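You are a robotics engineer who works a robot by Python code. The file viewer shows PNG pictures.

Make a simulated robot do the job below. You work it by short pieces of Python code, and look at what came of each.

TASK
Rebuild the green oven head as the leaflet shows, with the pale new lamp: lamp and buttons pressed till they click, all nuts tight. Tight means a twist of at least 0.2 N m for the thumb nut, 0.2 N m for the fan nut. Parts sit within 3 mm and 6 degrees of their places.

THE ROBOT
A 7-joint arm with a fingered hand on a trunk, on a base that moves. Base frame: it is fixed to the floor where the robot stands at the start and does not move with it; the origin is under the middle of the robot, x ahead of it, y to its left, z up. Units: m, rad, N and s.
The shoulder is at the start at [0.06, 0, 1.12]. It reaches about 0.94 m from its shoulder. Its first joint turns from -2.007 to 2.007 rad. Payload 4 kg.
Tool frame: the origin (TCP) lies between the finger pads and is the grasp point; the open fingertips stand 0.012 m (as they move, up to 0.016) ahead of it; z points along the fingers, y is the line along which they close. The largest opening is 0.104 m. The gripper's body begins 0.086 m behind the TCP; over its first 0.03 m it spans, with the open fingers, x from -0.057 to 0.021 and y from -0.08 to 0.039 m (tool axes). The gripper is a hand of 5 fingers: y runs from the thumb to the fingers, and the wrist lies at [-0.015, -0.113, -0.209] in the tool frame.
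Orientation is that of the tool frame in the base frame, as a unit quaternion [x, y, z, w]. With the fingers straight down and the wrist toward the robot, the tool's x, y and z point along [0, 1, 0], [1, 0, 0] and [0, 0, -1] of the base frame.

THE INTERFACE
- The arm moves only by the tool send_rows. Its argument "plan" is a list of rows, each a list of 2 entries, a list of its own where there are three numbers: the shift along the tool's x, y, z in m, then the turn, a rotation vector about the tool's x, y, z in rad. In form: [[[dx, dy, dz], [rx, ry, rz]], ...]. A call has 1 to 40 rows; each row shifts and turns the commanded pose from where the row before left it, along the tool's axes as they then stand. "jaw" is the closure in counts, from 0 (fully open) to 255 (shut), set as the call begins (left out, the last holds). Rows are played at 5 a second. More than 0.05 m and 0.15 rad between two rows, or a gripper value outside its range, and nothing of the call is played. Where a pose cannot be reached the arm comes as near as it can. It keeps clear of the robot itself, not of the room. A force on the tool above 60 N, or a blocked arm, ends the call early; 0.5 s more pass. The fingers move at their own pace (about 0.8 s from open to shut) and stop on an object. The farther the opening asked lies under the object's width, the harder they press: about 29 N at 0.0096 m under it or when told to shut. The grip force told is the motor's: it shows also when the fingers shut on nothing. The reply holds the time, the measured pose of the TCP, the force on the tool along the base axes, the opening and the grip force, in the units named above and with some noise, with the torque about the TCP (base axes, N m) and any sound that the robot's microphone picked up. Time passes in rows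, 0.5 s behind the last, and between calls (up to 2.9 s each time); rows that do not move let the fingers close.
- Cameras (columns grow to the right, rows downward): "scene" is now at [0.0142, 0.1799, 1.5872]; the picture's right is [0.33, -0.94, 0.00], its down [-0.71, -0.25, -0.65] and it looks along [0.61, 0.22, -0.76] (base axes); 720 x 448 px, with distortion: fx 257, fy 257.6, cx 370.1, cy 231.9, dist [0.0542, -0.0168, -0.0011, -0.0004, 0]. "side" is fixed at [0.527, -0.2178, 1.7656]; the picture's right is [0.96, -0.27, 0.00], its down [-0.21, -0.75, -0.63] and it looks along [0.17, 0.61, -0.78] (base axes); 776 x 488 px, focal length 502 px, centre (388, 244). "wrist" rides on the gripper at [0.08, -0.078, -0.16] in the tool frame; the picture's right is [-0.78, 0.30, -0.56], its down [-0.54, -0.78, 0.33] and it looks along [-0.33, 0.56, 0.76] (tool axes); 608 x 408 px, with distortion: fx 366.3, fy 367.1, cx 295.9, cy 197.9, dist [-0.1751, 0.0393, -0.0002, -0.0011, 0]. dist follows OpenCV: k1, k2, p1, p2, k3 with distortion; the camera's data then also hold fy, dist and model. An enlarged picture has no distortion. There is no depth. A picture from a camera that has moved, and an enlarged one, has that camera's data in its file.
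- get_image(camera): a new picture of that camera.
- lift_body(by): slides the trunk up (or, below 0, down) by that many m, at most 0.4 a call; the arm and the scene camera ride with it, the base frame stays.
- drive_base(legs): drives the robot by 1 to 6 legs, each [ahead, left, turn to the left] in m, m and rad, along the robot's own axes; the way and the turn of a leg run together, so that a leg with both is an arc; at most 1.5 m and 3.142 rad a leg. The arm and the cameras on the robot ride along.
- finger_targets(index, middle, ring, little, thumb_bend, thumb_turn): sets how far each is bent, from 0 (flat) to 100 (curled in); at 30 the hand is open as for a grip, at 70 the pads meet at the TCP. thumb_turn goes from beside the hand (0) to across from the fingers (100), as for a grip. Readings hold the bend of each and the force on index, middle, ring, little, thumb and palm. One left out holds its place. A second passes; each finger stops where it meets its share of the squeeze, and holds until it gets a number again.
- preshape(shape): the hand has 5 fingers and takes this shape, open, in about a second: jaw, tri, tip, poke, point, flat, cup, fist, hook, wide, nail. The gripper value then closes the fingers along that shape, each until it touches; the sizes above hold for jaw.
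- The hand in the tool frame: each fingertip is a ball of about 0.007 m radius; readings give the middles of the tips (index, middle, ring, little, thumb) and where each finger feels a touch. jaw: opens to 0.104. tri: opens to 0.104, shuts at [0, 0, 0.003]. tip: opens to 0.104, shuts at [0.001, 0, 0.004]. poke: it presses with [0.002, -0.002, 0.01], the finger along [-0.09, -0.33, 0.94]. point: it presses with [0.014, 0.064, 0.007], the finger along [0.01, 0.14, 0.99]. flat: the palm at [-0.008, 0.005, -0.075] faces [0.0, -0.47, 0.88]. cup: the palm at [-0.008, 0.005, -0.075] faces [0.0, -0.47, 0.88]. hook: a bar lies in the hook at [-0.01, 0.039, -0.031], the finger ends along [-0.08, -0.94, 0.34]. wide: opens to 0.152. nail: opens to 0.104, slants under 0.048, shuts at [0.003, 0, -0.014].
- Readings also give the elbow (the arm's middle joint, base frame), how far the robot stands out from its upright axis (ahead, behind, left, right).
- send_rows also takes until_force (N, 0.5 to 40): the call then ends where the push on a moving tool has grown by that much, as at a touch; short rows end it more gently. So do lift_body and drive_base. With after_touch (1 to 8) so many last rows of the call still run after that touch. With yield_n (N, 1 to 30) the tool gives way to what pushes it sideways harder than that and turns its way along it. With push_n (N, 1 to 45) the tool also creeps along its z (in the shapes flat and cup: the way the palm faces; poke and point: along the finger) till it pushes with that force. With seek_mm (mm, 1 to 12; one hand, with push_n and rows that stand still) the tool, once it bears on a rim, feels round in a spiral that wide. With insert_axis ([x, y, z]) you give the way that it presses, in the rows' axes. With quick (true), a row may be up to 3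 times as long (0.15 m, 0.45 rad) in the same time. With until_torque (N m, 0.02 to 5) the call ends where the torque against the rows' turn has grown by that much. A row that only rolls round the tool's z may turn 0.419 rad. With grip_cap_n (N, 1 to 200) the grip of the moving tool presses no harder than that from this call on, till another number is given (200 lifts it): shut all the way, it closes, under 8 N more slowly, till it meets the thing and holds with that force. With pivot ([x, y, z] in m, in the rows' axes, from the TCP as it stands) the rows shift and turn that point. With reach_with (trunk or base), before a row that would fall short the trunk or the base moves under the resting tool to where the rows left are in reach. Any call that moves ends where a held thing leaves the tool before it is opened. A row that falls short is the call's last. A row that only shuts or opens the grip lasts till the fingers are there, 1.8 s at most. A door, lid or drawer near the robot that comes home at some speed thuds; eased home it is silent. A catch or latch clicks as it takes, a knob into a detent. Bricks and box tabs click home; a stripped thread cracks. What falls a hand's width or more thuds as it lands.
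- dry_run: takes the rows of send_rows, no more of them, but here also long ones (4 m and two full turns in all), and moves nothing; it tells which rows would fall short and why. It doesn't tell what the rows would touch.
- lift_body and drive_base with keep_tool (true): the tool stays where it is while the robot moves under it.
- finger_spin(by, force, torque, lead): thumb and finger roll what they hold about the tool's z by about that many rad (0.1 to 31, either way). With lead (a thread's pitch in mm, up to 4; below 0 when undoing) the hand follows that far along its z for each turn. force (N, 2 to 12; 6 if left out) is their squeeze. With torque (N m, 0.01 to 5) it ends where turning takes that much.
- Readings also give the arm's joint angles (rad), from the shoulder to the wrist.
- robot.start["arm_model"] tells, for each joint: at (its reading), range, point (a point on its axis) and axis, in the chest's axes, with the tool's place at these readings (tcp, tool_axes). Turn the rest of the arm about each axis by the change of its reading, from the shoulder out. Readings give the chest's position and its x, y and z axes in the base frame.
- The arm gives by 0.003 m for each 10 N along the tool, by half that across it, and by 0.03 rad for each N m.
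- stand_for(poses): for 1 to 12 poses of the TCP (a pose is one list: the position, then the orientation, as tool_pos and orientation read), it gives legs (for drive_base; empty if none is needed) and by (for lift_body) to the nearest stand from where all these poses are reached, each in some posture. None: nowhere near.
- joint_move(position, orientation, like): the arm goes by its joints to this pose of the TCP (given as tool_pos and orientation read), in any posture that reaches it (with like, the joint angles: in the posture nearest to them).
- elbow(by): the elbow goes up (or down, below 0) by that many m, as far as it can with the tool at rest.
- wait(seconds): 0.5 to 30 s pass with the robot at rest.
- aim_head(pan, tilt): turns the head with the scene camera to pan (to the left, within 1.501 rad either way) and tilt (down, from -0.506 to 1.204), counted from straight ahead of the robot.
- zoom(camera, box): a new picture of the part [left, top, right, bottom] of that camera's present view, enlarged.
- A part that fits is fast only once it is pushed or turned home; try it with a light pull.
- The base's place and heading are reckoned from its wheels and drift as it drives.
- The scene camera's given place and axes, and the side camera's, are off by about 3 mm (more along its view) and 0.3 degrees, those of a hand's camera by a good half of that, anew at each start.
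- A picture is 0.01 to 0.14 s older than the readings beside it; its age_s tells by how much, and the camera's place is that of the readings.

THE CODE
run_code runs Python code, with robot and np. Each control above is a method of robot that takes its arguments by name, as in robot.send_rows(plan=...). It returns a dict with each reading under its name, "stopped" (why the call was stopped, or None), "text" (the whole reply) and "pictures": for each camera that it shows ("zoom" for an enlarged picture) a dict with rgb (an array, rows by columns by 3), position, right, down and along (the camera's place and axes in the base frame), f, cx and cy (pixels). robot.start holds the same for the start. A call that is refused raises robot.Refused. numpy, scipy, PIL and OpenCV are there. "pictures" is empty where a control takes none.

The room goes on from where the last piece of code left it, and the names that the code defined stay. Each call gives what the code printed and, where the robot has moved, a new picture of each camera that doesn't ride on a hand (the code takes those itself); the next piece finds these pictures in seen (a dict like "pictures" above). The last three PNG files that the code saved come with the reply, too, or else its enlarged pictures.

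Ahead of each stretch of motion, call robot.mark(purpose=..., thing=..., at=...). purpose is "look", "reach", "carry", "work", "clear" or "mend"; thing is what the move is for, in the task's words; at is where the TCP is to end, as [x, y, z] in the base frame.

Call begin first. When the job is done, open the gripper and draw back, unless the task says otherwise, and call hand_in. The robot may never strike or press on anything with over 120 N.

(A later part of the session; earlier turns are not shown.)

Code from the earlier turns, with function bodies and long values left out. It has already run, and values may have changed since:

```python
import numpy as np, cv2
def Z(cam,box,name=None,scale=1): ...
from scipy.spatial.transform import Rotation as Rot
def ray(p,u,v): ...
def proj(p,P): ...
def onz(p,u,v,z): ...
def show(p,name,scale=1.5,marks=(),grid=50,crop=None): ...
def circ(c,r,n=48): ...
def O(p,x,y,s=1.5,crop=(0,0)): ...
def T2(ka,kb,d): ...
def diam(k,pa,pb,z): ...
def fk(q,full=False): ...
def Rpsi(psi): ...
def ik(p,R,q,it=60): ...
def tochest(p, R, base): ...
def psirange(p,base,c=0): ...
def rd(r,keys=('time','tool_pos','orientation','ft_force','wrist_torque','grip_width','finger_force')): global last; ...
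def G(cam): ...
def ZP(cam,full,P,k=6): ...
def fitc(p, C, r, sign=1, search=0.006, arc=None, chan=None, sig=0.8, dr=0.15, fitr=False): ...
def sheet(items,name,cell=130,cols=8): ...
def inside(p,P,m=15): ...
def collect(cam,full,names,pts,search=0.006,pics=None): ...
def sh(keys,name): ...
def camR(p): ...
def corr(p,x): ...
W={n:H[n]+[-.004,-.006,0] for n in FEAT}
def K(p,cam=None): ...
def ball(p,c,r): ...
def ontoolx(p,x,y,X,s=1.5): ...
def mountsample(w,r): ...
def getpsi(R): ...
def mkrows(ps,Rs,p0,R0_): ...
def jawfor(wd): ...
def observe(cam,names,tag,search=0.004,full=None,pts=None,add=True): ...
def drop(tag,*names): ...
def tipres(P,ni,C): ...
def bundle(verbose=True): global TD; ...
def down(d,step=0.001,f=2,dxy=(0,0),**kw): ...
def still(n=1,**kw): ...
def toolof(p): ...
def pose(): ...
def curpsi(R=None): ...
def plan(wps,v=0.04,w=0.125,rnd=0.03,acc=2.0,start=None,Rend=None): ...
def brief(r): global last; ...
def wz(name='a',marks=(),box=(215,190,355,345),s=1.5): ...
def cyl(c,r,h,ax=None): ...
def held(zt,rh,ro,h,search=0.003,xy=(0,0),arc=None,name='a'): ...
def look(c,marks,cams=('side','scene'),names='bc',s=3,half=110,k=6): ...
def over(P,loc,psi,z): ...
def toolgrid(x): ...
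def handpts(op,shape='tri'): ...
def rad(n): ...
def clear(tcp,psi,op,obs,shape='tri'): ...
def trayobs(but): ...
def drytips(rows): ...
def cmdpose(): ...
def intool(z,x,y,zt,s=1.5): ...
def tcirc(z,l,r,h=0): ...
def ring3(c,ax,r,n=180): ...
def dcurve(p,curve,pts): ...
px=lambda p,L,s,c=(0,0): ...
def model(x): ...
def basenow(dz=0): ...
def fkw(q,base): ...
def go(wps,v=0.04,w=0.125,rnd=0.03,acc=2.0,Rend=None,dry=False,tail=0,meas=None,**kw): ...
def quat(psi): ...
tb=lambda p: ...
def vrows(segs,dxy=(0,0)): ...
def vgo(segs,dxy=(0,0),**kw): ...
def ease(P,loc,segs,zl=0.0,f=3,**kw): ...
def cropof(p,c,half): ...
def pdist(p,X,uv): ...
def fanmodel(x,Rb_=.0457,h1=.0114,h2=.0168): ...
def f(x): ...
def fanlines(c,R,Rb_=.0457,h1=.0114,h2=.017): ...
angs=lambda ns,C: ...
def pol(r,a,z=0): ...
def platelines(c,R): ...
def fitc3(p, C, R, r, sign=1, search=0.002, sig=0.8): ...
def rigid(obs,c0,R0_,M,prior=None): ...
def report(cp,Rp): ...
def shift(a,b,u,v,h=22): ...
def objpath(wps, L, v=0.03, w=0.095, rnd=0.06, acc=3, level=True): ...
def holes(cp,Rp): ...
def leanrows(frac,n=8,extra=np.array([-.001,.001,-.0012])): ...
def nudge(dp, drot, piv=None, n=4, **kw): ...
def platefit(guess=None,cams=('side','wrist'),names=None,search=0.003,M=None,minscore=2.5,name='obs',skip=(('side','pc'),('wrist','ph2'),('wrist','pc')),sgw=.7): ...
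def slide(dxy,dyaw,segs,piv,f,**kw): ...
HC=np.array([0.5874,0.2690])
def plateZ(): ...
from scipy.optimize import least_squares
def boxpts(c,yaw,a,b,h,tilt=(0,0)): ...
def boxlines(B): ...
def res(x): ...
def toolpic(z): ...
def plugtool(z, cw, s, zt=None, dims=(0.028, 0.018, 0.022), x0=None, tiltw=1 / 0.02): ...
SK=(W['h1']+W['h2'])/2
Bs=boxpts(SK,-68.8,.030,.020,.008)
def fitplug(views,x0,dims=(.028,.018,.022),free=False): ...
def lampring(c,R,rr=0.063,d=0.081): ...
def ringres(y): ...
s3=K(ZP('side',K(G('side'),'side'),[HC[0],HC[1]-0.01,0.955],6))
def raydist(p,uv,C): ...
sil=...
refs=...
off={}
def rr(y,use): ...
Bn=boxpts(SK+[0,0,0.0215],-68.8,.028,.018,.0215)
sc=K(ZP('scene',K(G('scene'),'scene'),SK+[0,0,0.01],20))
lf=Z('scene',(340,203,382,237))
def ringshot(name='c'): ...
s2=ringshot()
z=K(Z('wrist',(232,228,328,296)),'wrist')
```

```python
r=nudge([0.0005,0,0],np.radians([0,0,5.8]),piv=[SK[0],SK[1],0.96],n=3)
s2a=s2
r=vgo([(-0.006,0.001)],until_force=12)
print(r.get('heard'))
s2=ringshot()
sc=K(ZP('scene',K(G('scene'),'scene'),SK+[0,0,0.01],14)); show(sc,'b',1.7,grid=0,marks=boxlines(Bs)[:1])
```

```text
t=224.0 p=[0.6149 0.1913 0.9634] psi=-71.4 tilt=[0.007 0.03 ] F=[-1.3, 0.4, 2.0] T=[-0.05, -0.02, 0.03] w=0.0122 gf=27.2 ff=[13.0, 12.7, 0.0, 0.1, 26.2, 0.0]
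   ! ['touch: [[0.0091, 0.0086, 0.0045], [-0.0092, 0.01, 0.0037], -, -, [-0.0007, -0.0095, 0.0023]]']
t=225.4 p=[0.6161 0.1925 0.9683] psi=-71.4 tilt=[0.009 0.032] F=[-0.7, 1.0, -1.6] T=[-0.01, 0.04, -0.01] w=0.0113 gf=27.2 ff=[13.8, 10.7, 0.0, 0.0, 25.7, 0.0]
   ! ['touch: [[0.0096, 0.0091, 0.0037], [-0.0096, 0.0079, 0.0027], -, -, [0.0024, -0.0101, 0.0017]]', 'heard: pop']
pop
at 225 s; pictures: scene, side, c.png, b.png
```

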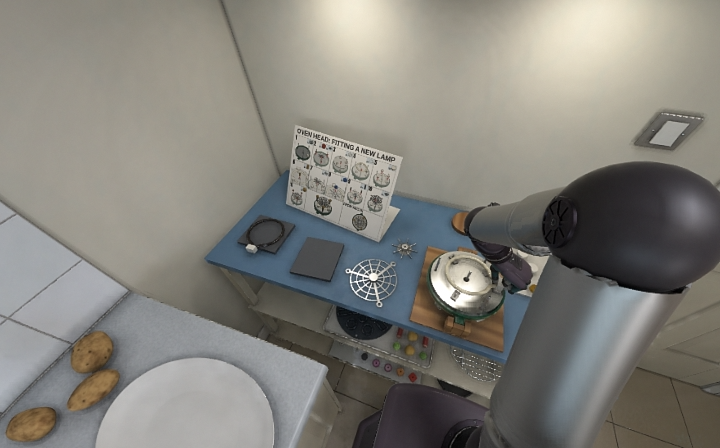

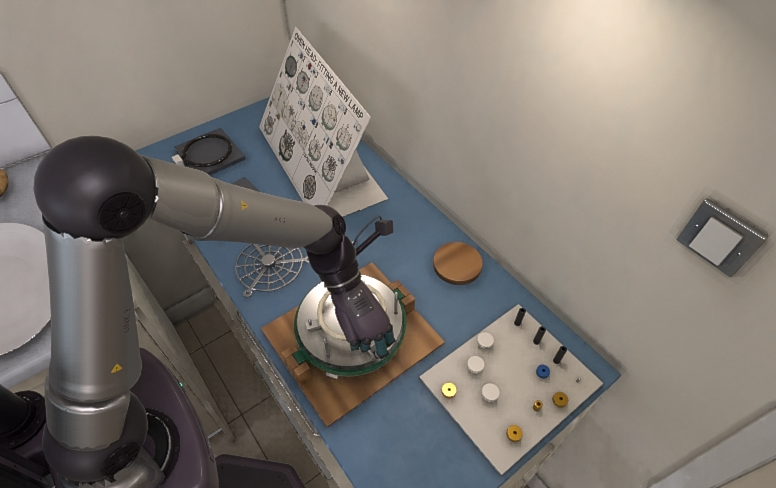

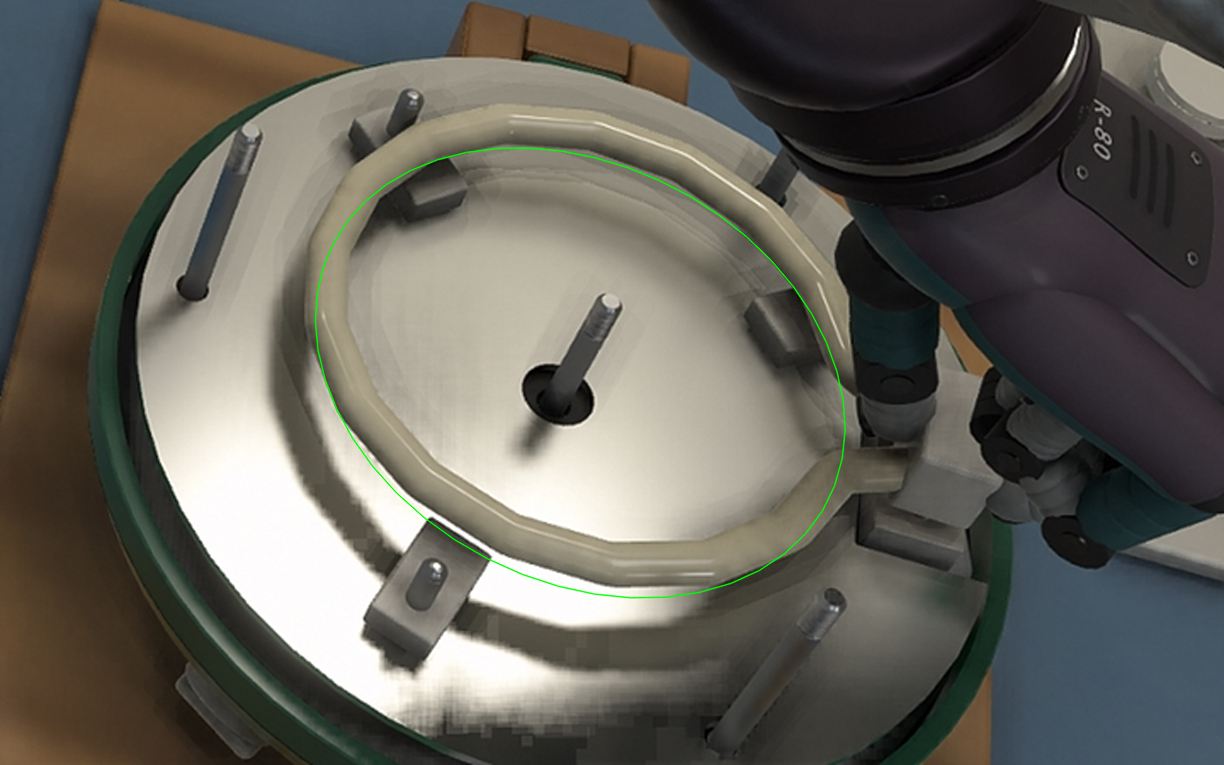

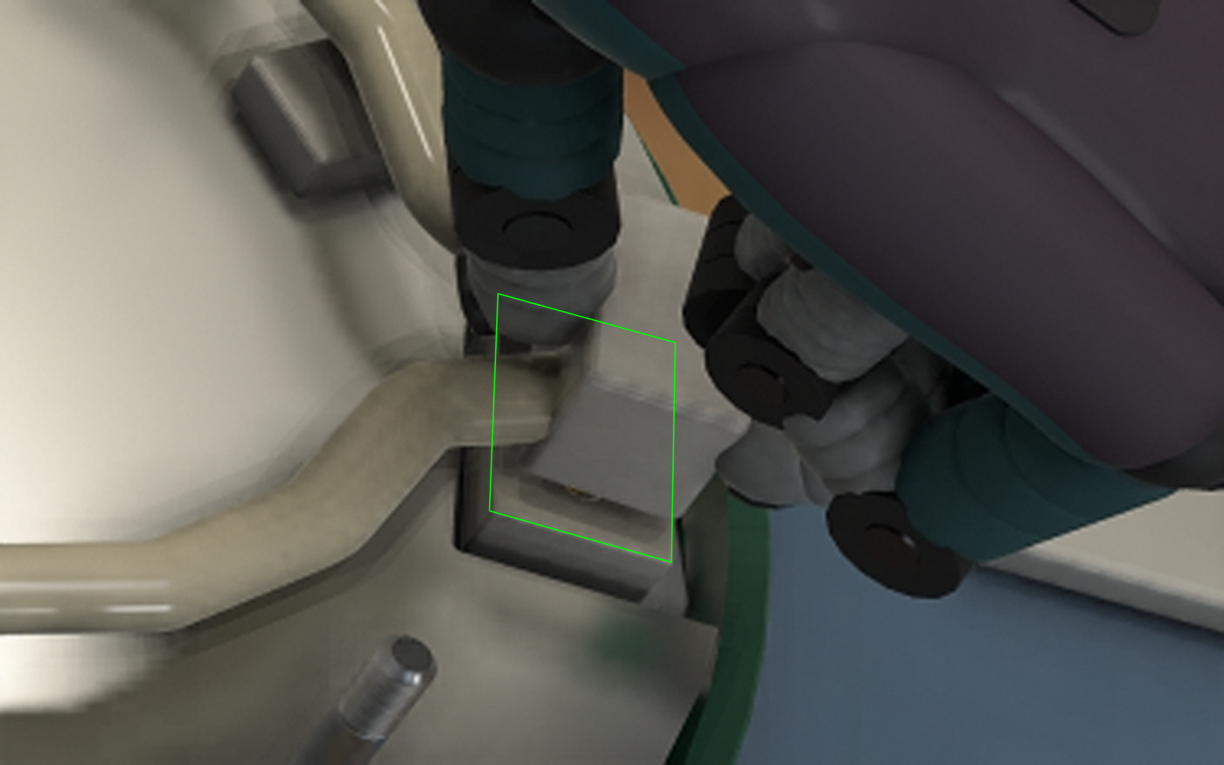

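```python
from scipy.ndimage import map_coordinates, gaussian_filter
def yellow(p):
    f=p['rgb'].astype(float)+1; L=f.mean(2); return gaussian_filter(((f[...,0]+f[...,1])/2-f[...,2])/(L+20),0.7)
def ringfit(y0,names='bc',cams=('scene','side'),it=3,verbose=True):
    # y: centre xyz, tilt x,y ; returns the fit with the mean polygon radius
    P={c:K(ZP(c,K(G(c),c),[HC[0],HC[1]-0.01,0.955],7 if c=='scene' else 6)) for c in cams}; Y={c:yellow(P[c]) for c in cams}
    ang=np.radians(np.arange(-68.8+35,-68.8+326,5)); y=np.array(y0,float); RM=0.0602
    def pts(y,r=RM): 
        R=Rot.from_rotvec([y[3],y[4],0]).as_matrix(); return y[:3]+np.stack([r*np.cos(ang),r*np.sin(ang),0*ang],1)@R.T
    for _ in range(it):
        obs=[]
        for c in cams:
            p=P[c]; q=proj(p,pts(y)); t=np.gradient(q,axis=0); t/=np.linalg.norm(t,axis=1)[:,None]; n=np.stack([t[:,1],-t[:,0]],1)
            hw=0.0049*p['f']/np.linalg.norm(y[:3]-p['position']); s=np.arange(-32,32.1,.5)
            for i in range(len(q)):
                U=q[i]+np.outer(s,n[i]); v=map_coordinates(Y[c],[U[:,1],U[:,0]],order=1,mode='nearest'); g=np.gradient(v); k=int(round(hw*2))
                sc_=np.minimum(g[:-2*k],-g[2*k:])+0.3*(g[:-2*k]-g[2*k:]); j=sc_.argmax(); inner=v[j+3:j+2*k-3]
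                if min(g[j],-g[j+2*k])>0.006 and np.median(inner)>0.13 and np.median(inner)<0.36: obs.append((c,i,q[i]+s[j+k]*n[i],n[i]))
        def res(y):
            Q={c:proj(P[c],pts(y,y[5])) for c in cams}
            return np.r_[[(Q[c][i]-u)@n for c,i,u,n in obs],(y[5]-RM)/0.0003,y[3:5]/0.02]
        sol=least_squares(res,np.r_[y[:5],RM],x_scale=[.001]*3+[.01]*2+[.001],loss='soft_l1'); y=sol.x
    yaw=np.degrees(np.arctan2(*(SK[:2]-y[:2])[::-1]))+68.84
    print('ring',y[:3].round(4),'off',((y[:2]-HC)*1000).round(1),'yaw',round(yaw,2),'tilt',np.degrees(y[3:5]).round(1),'R',y[5].round(4),'n',[sum(o[0]==c for o in obs) for c in cams],'rms',sol.fun.std().round(2))
    for c,nm in zip(cams,names): show(P[c],nm,1.5,grid=0,marks=[pts(y)]+[o[2] for o in obs if o[0]==c])
    return y
yr=ringfit([0.590,0.270,0.959,0,0])
```

```text
ring [0.5928 0.2712 0.9574] off [5.4 2.2] yaw -4.08 tilt [-0.3  1. ] R 0.0604 n [43, 29] rms 0.87
at 225 s; pictures: b.png, c.png
```

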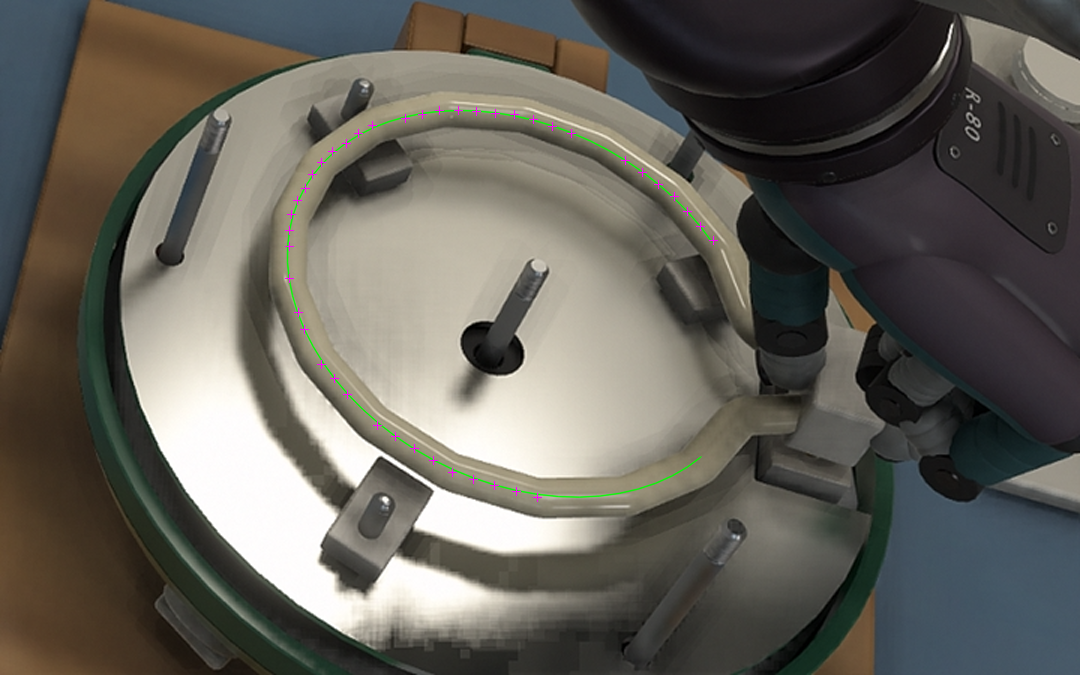

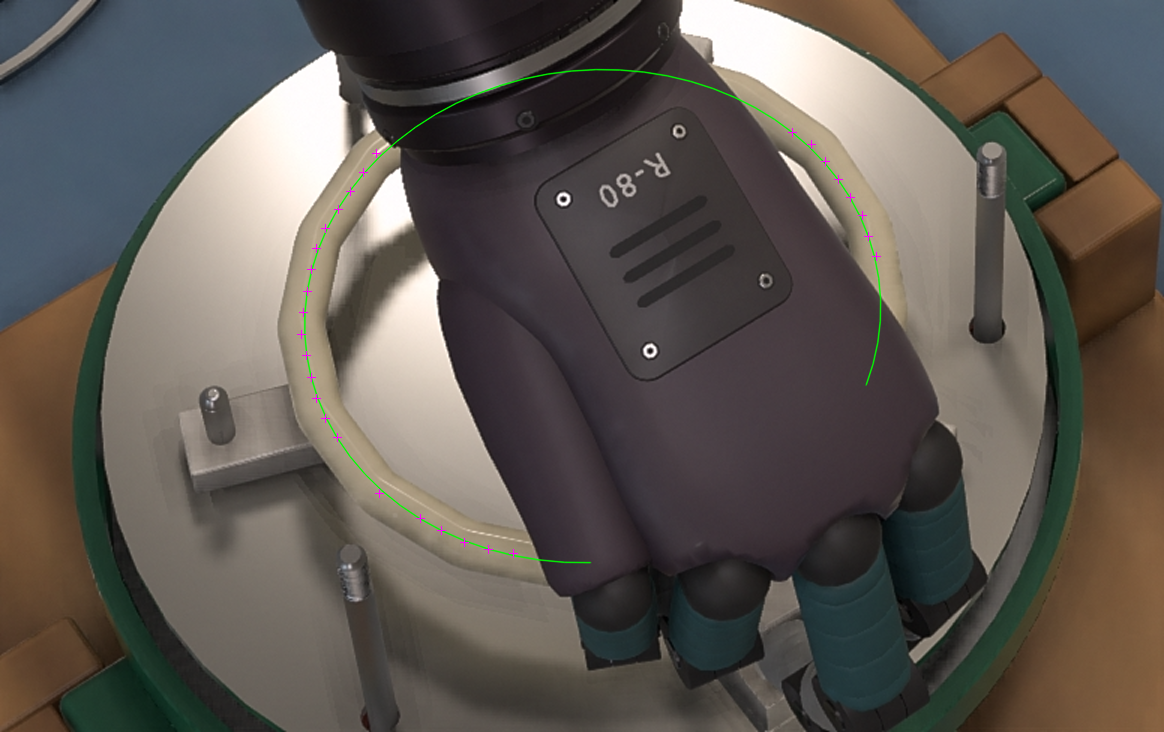

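```python
r=nudge([0,0,0.005],np.radians([0,0,2.6]),piv=[SK[0],SK[1],0.95],n=3)
yr=ringfit([0.5895,0.270,0.9624,0,0])
z=K(Z('wrist',(232,228,328,296)),'wrist'); show(z,'a',2,grid=0,marks=boxlines(Bs)[:1]); print(pose()[0])
```

```text
t=226.4 p=[0.6157 0.1921 0.9727] psi=-68.7 tilt=[0.012 0.033] F=[0.4, 0.9, -0.7] T=[-0.04, -0.03, 0.01] w=0.0114 gf=26.4 ff=[13.8, 11.1, 0.0, 0.1, 24.9, 0.1]
   ! ['touch: [[0.0083, 0.0093, 0.004], [-0.0082, 0.0079, 0.0037], -, -, [0.0012, -0.0093, 0.0021]]']
ring [0.592  0.2707 0.9617] off [4.6 1.7] yaw -3.45 tilt [-0.6  0.4] R 0.0604 n [41, 30] rms 0.74
[0.6159 0.1911 0.9728]
at 226 s; pictures: scene, side, b.png, c.png, a.png
```

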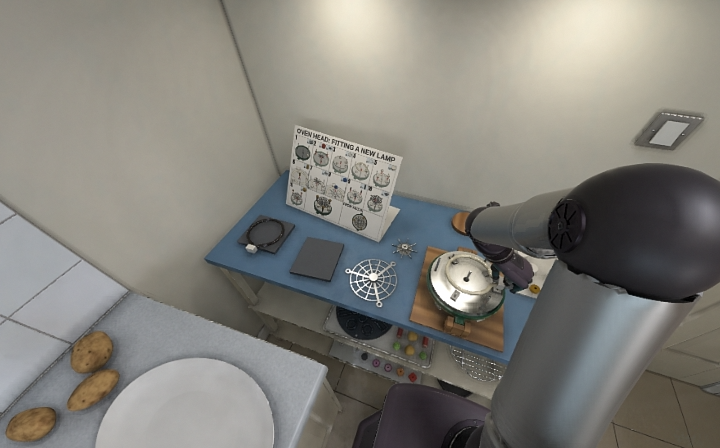

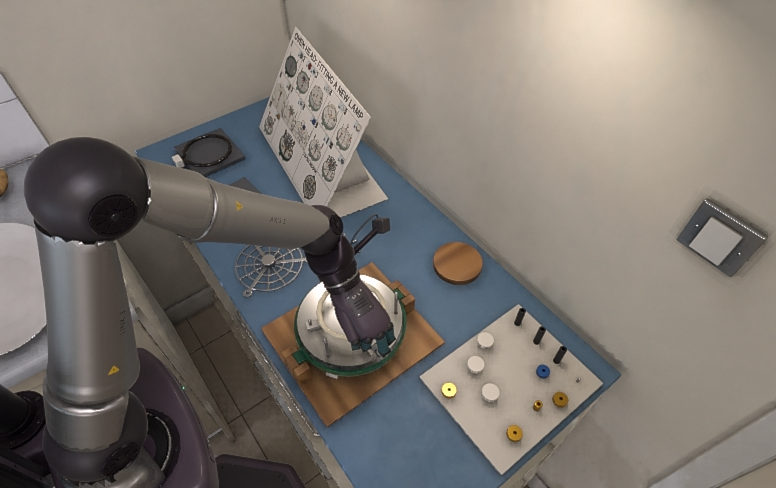

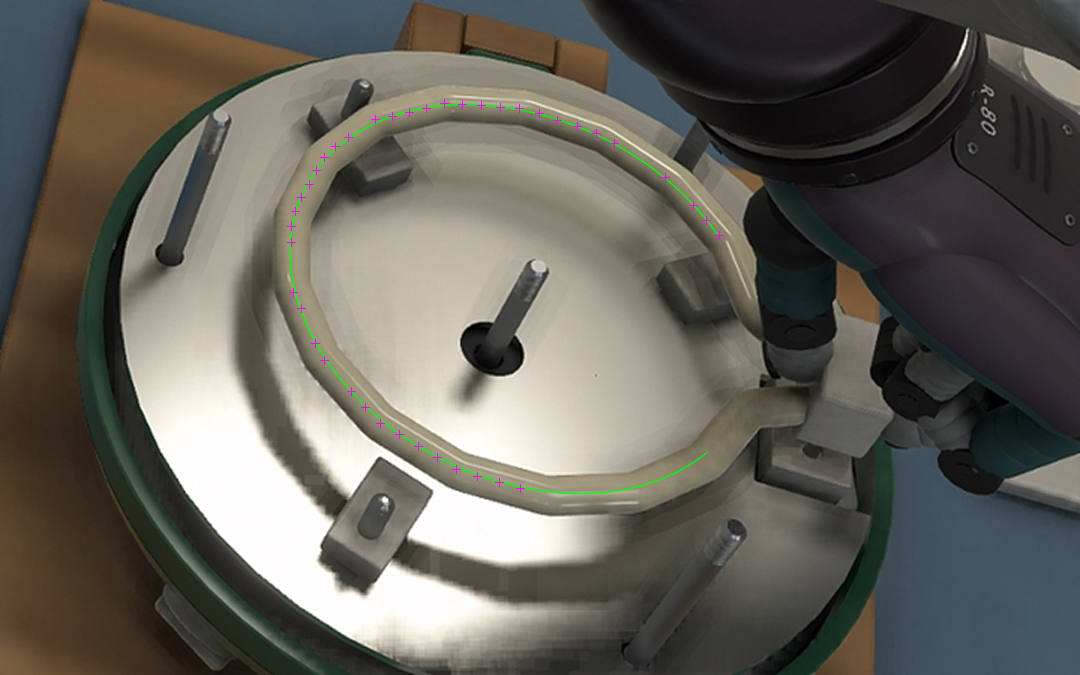

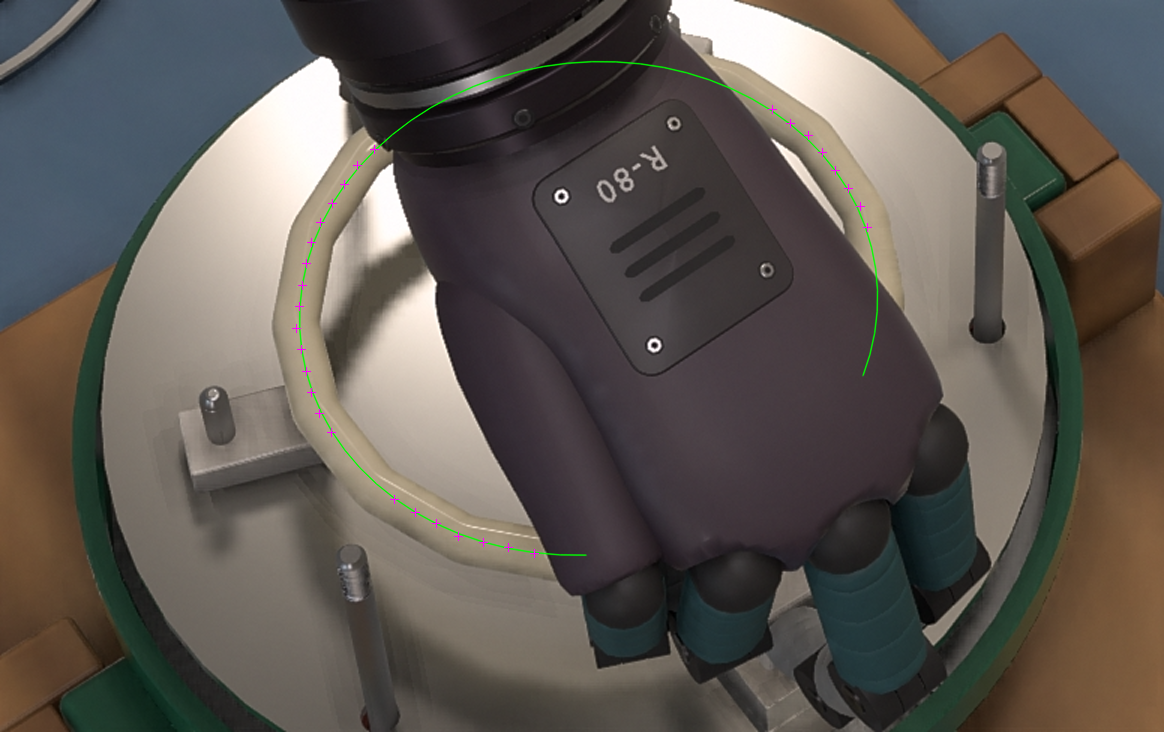

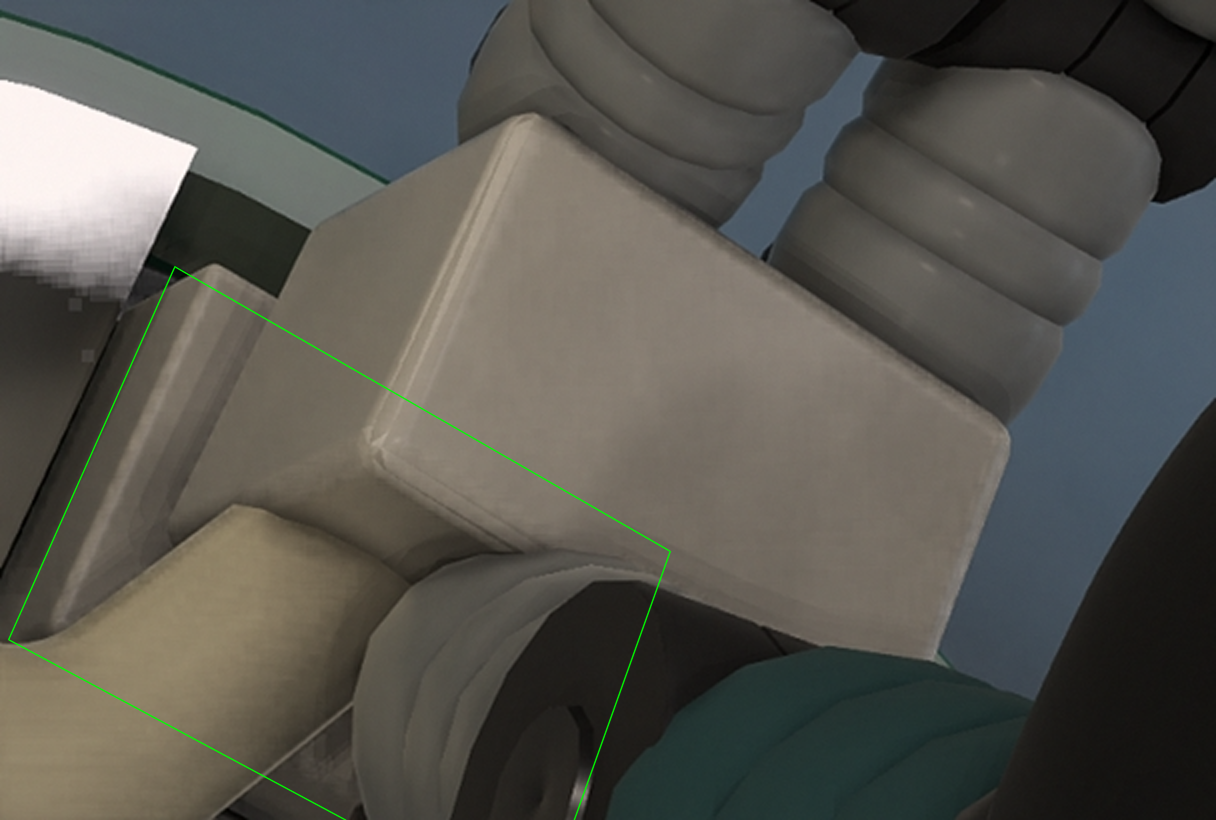

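```python
sc=K(ZP('scene',K(G('scene'),'scene'),SK+[0,0,0.015],14)); show(sc,'b',1.7,grid=0)
cw={'l4':(533,111),'l1':(1014,428),'l3':(368,447),'l4b':(313,226),'l3b':(163,530)}
ow=np.mean([np.array(O(z,213,262,2)[1:])-proj(z,Bs['l4']),np.array(O(z,48,635,2)[1:])-proj(z,Bs['l3'])],0)
def fitplugz(z,cw,s,ow,ztop,dims=(.0275,.0172,.0212)):
    def res(x):
        B=boxpts([x[0],x[1],x[5]],x[2],*dims,tilt=x[3:5]); return np.r_[np.concatenate([proj(z,B[k])+ow-np.array(O(z,*cw[k],s)[1:]) for k in cw])/2,(x[5]-ztop)/0.0003,x[3:5]/0.02]
    sol=least_squares(res,[*SK[:2],-68.8,0,0,ztop],x_scale=[.001,.001,1,.01,.01,.001]); x=sol.x
    R=Rot.from_euler('z',x[2],degrees=True).as_matrix()@Rot.from_rotvec([x[3],x[4],0]).as_matrix(); pb=np.array([x[0],x[1],x[5]])+R@[0,0,-0.025]
    print('yaw',x[2].round(2),'tilt',np.degrees(x[3:5]).round(1),'z',x[5].round(4),'err',((SK-pb)*1000).round(2),sol.fun.round(1)); return SK-pb
for zt in(0.9725,0.9735,0.9745): e=fitplugz(z,cw,2,ow,zt)
```

```text
yaw -71.54 tilt [ 0.2 -0.2] z 0.9725 err [-0.81  1.65 -3.87] [-0.8 -0.8 -0.6  0.6  0.7 -0.1  1.1 -1.3 -0.4  1.6 -0.1  0.2 -0.1]
yaw -71.54 tilt [ 0.2 -0.2] z 0.9734 err [-0.97  1.16 -4.77] [-0.7 -1.2  0.2  0.6  0.6 -0.   0.9 -1.5 -0.8  1.9 -0.4  0.2 -0.1]
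yaw -71.54 tilt [ 0.2 -0.2] z 0.9743 err [-1.13  0.67 -5.67] [-0.6 -1.5  0.9  0.7  0.4  0.1  0.8 -1.6 -1.2  2.1 -0.8  0.2 -0.1]
at 226 s; pictures: b.png
```

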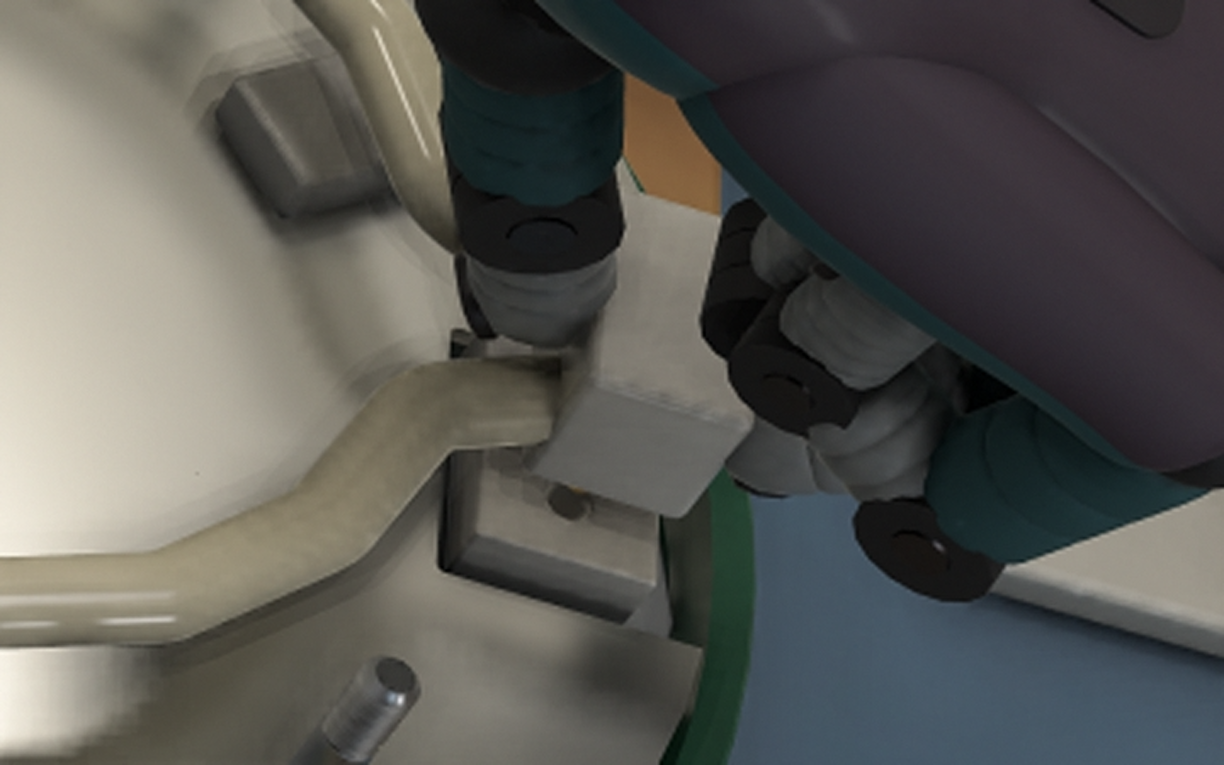

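```python
r=slide([-0.0008,0.0004],1.6,[(0.002,0.001),(0.008,0.0013)],piv=[SK[0],SK[1],0.95],f=3)
yr=ringfit([0.5885,0.2695,0.955,0,0])
z=K(Z('wrist',(232,228,328,296)),'wrist'); show(z,'a',2,grid=0); print(pose()[0],cmdpose()[0])
```

```text
t=228.5 p=[0.616  0.1929 0.9641] psi=-66.9 tilt=[0.008 0.032] F=[-0.5, 0.7, -0.7] T=[-0.05, 0.0, -0.02] w=0.0116 gf=27.0 ff=[13.3, 12.3, 0.0, 0.0, 25.8, 0.0]
   ! ['touch: [[0.009, 0.0094, 0.004], [-0.0082, 0.0084, 0.0038], -, -, [0.0013, -0.0093, 0.002]]']
ring [0.5858 0.2686 0.9531] off [-1.6 -0.4] yaw 1.16 tilt [-0.4  0. ] R 0.0602 n [44, 24] rms 0.82
[0.6157 0.1923 0.965 ] [0.6151 0.193  0.9637]
at 229 s; pictures: scene, side, b.png, c.png, a.png
```

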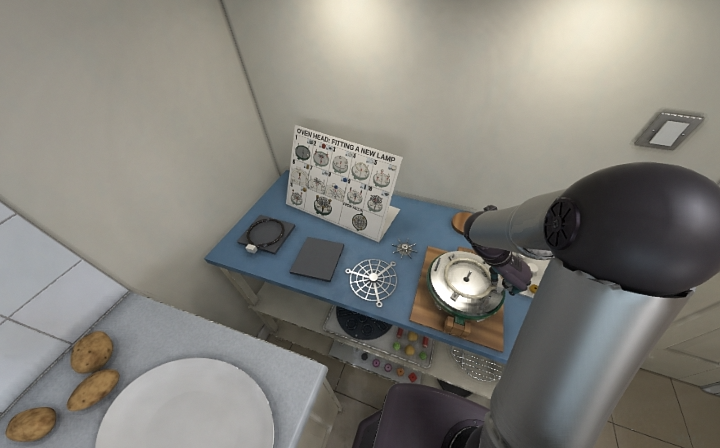

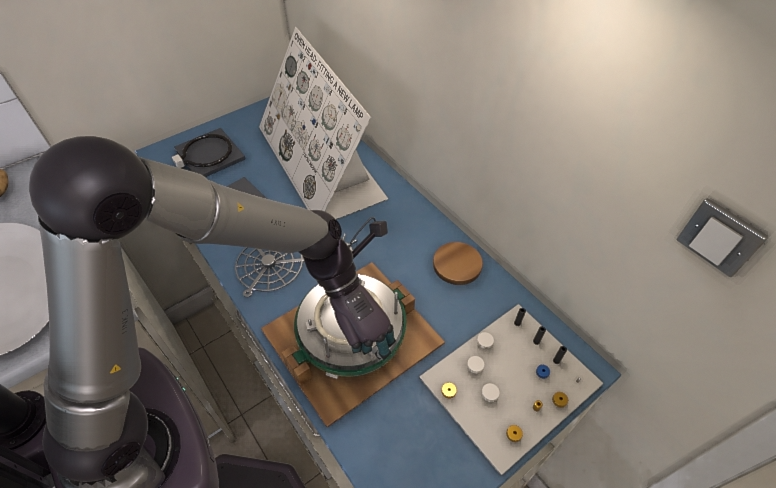

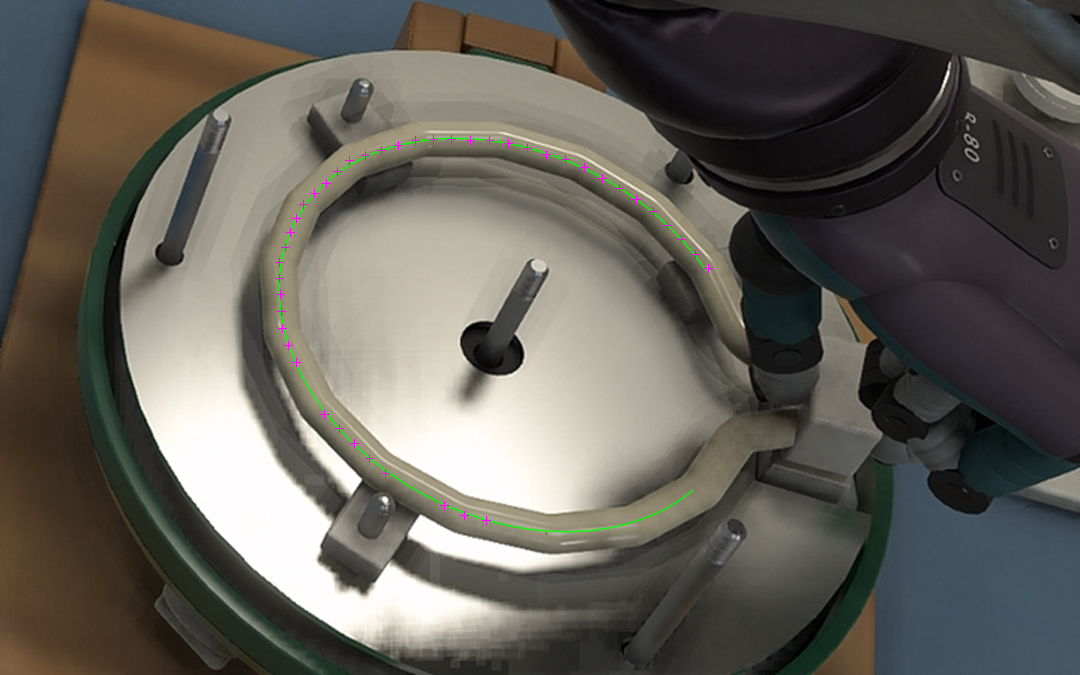

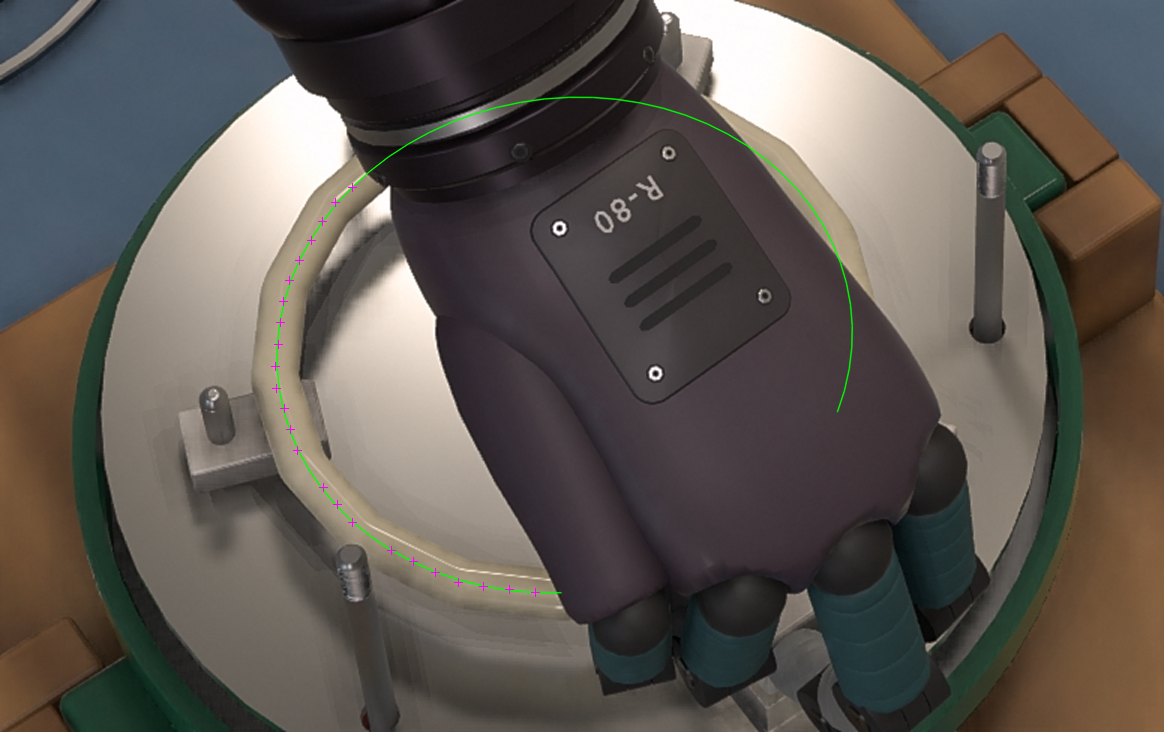

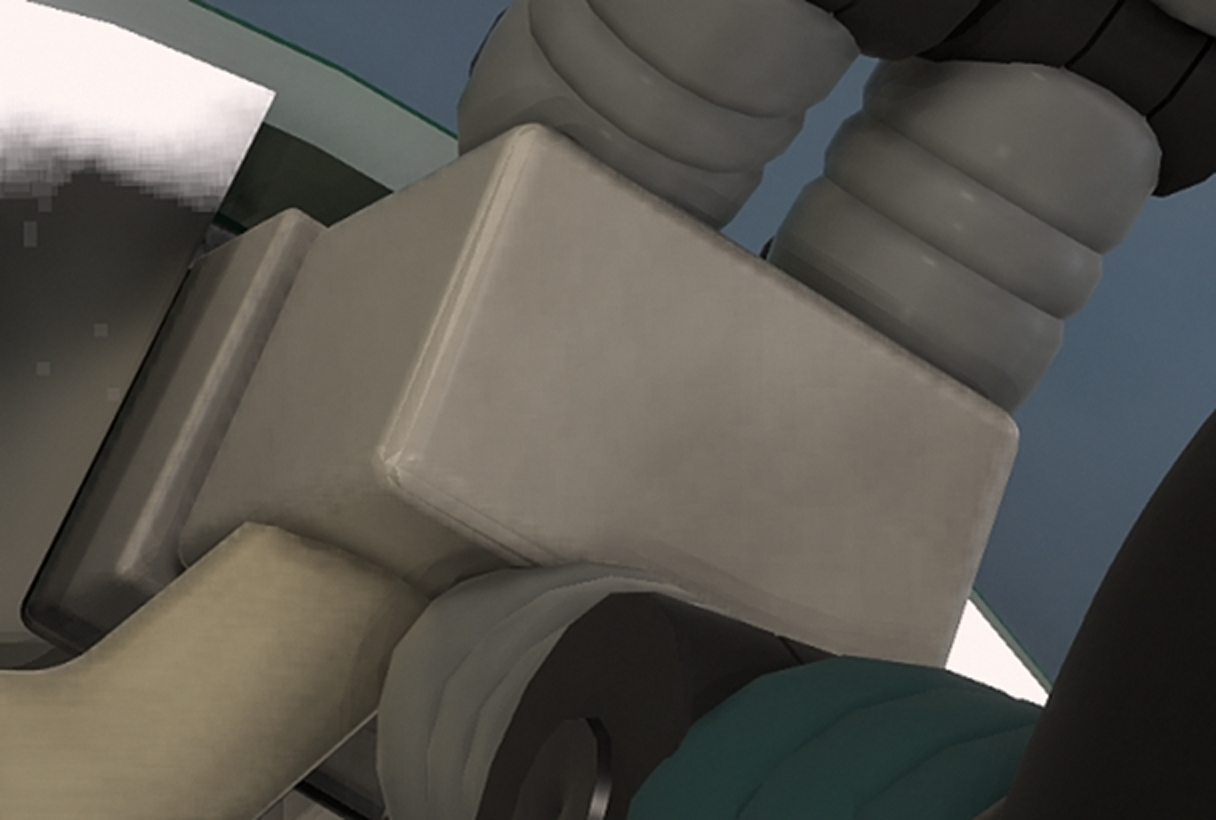

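```python
def press_step(d,dyaw):
    global yr
    r=nudge([0,0,-d],np.radians([0,0,dyaw]),piv=[SK[0],SK[1],0.955],n=2)
    yr=ringfit(yr[:5]); return r,np.degrees(np.arctan2(*(SK[:2]-yr[:2])[::-1]))+68.84
r,yaw=press_step(0.002,-1.8)
```

```text
t=229.3 p=[0.6163 0.1926 0.9623] psi=-68.7 tilt=[0.011 0.03 ] F=[-0.5, -1.4, 2.8] T=[-0.07, -0.01, 0.01] w=0.0122 gf=26.9 ff=[13.7, 13.1, 0.0, 0.1, 25.7, 0.0]
   ! ['touch: [[0.0079, 0.0087, 0.0043], [-0.0096, 0.0087, 0.0039], -, -, [0.0003, -0.0094, 0.0017]]', 'heard: snap']
ring [0.5854 0.2688 0.9527] off [-2.  -0.2] yaw 1.38 tilt [-0.4  0.3] R 0.0603 n [48, 26] rms 1.03
at 229 s; pictures: scene, side, b.png, c.png
```

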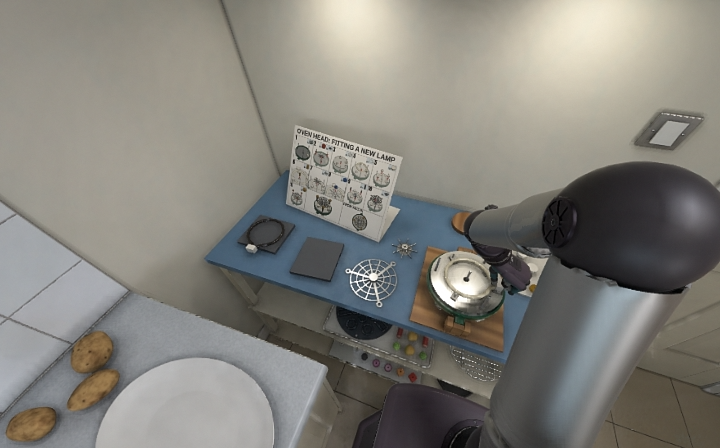

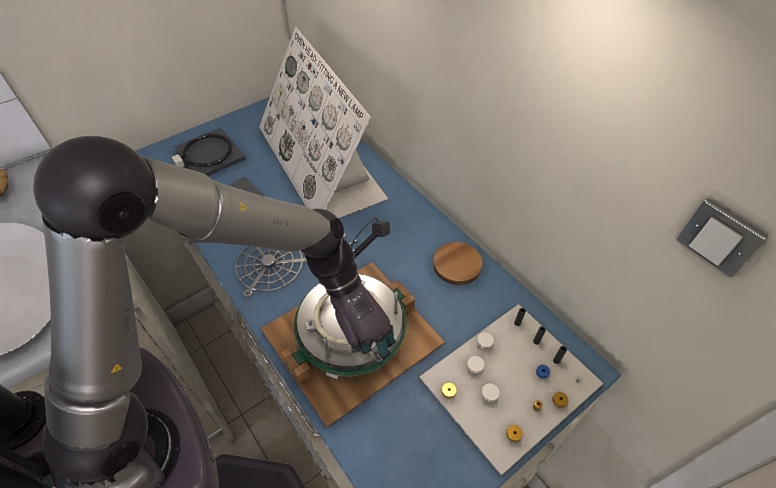

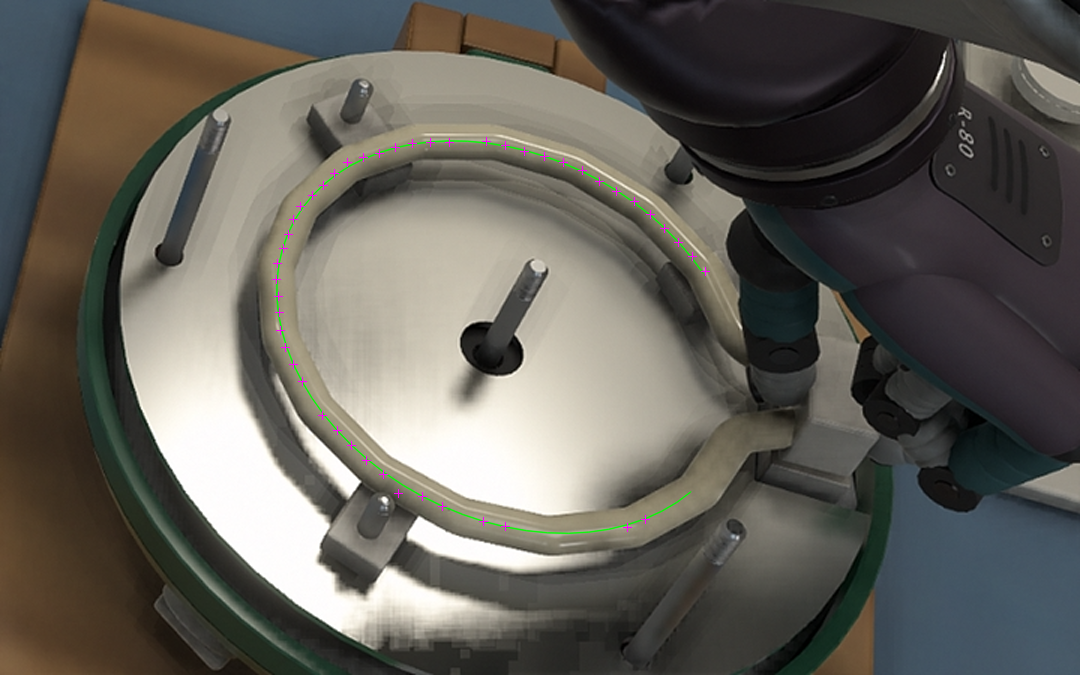

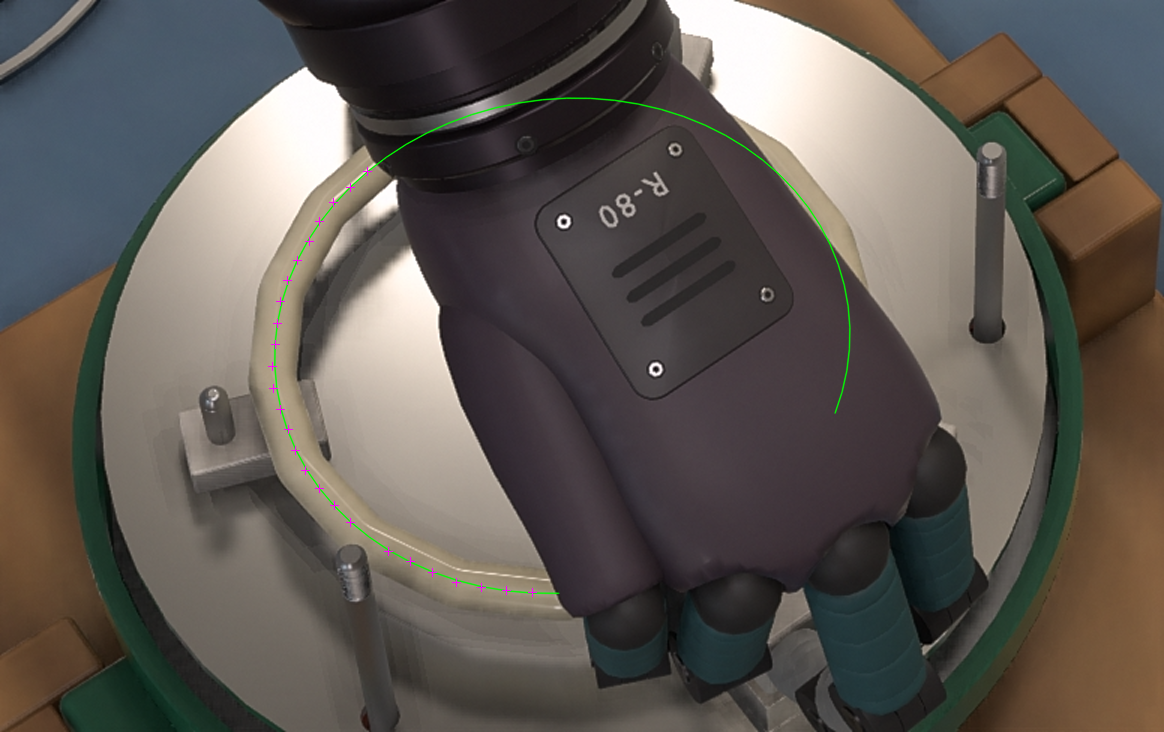

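```python
w=K(G('wrist'),'wrist')
zb=K(ZP('wrist',w,W['b3']-[0,0,0.008],7)); show(zb,'a',2,grid=0,marks=[circ(W['b3'],.016)])
zb2=K(ZP('wrist',w,W['b1']-[0,0,0.008],7)); show(zb2,'b',2,grid=0,marks=[circ(W['b1'],.016)])
lf=Z('scene',(286,163,316,189)); show(lf,'c',1.6,grid=0)
```

```text
at 229 s; pictures: a.png, b.png, c.png
```

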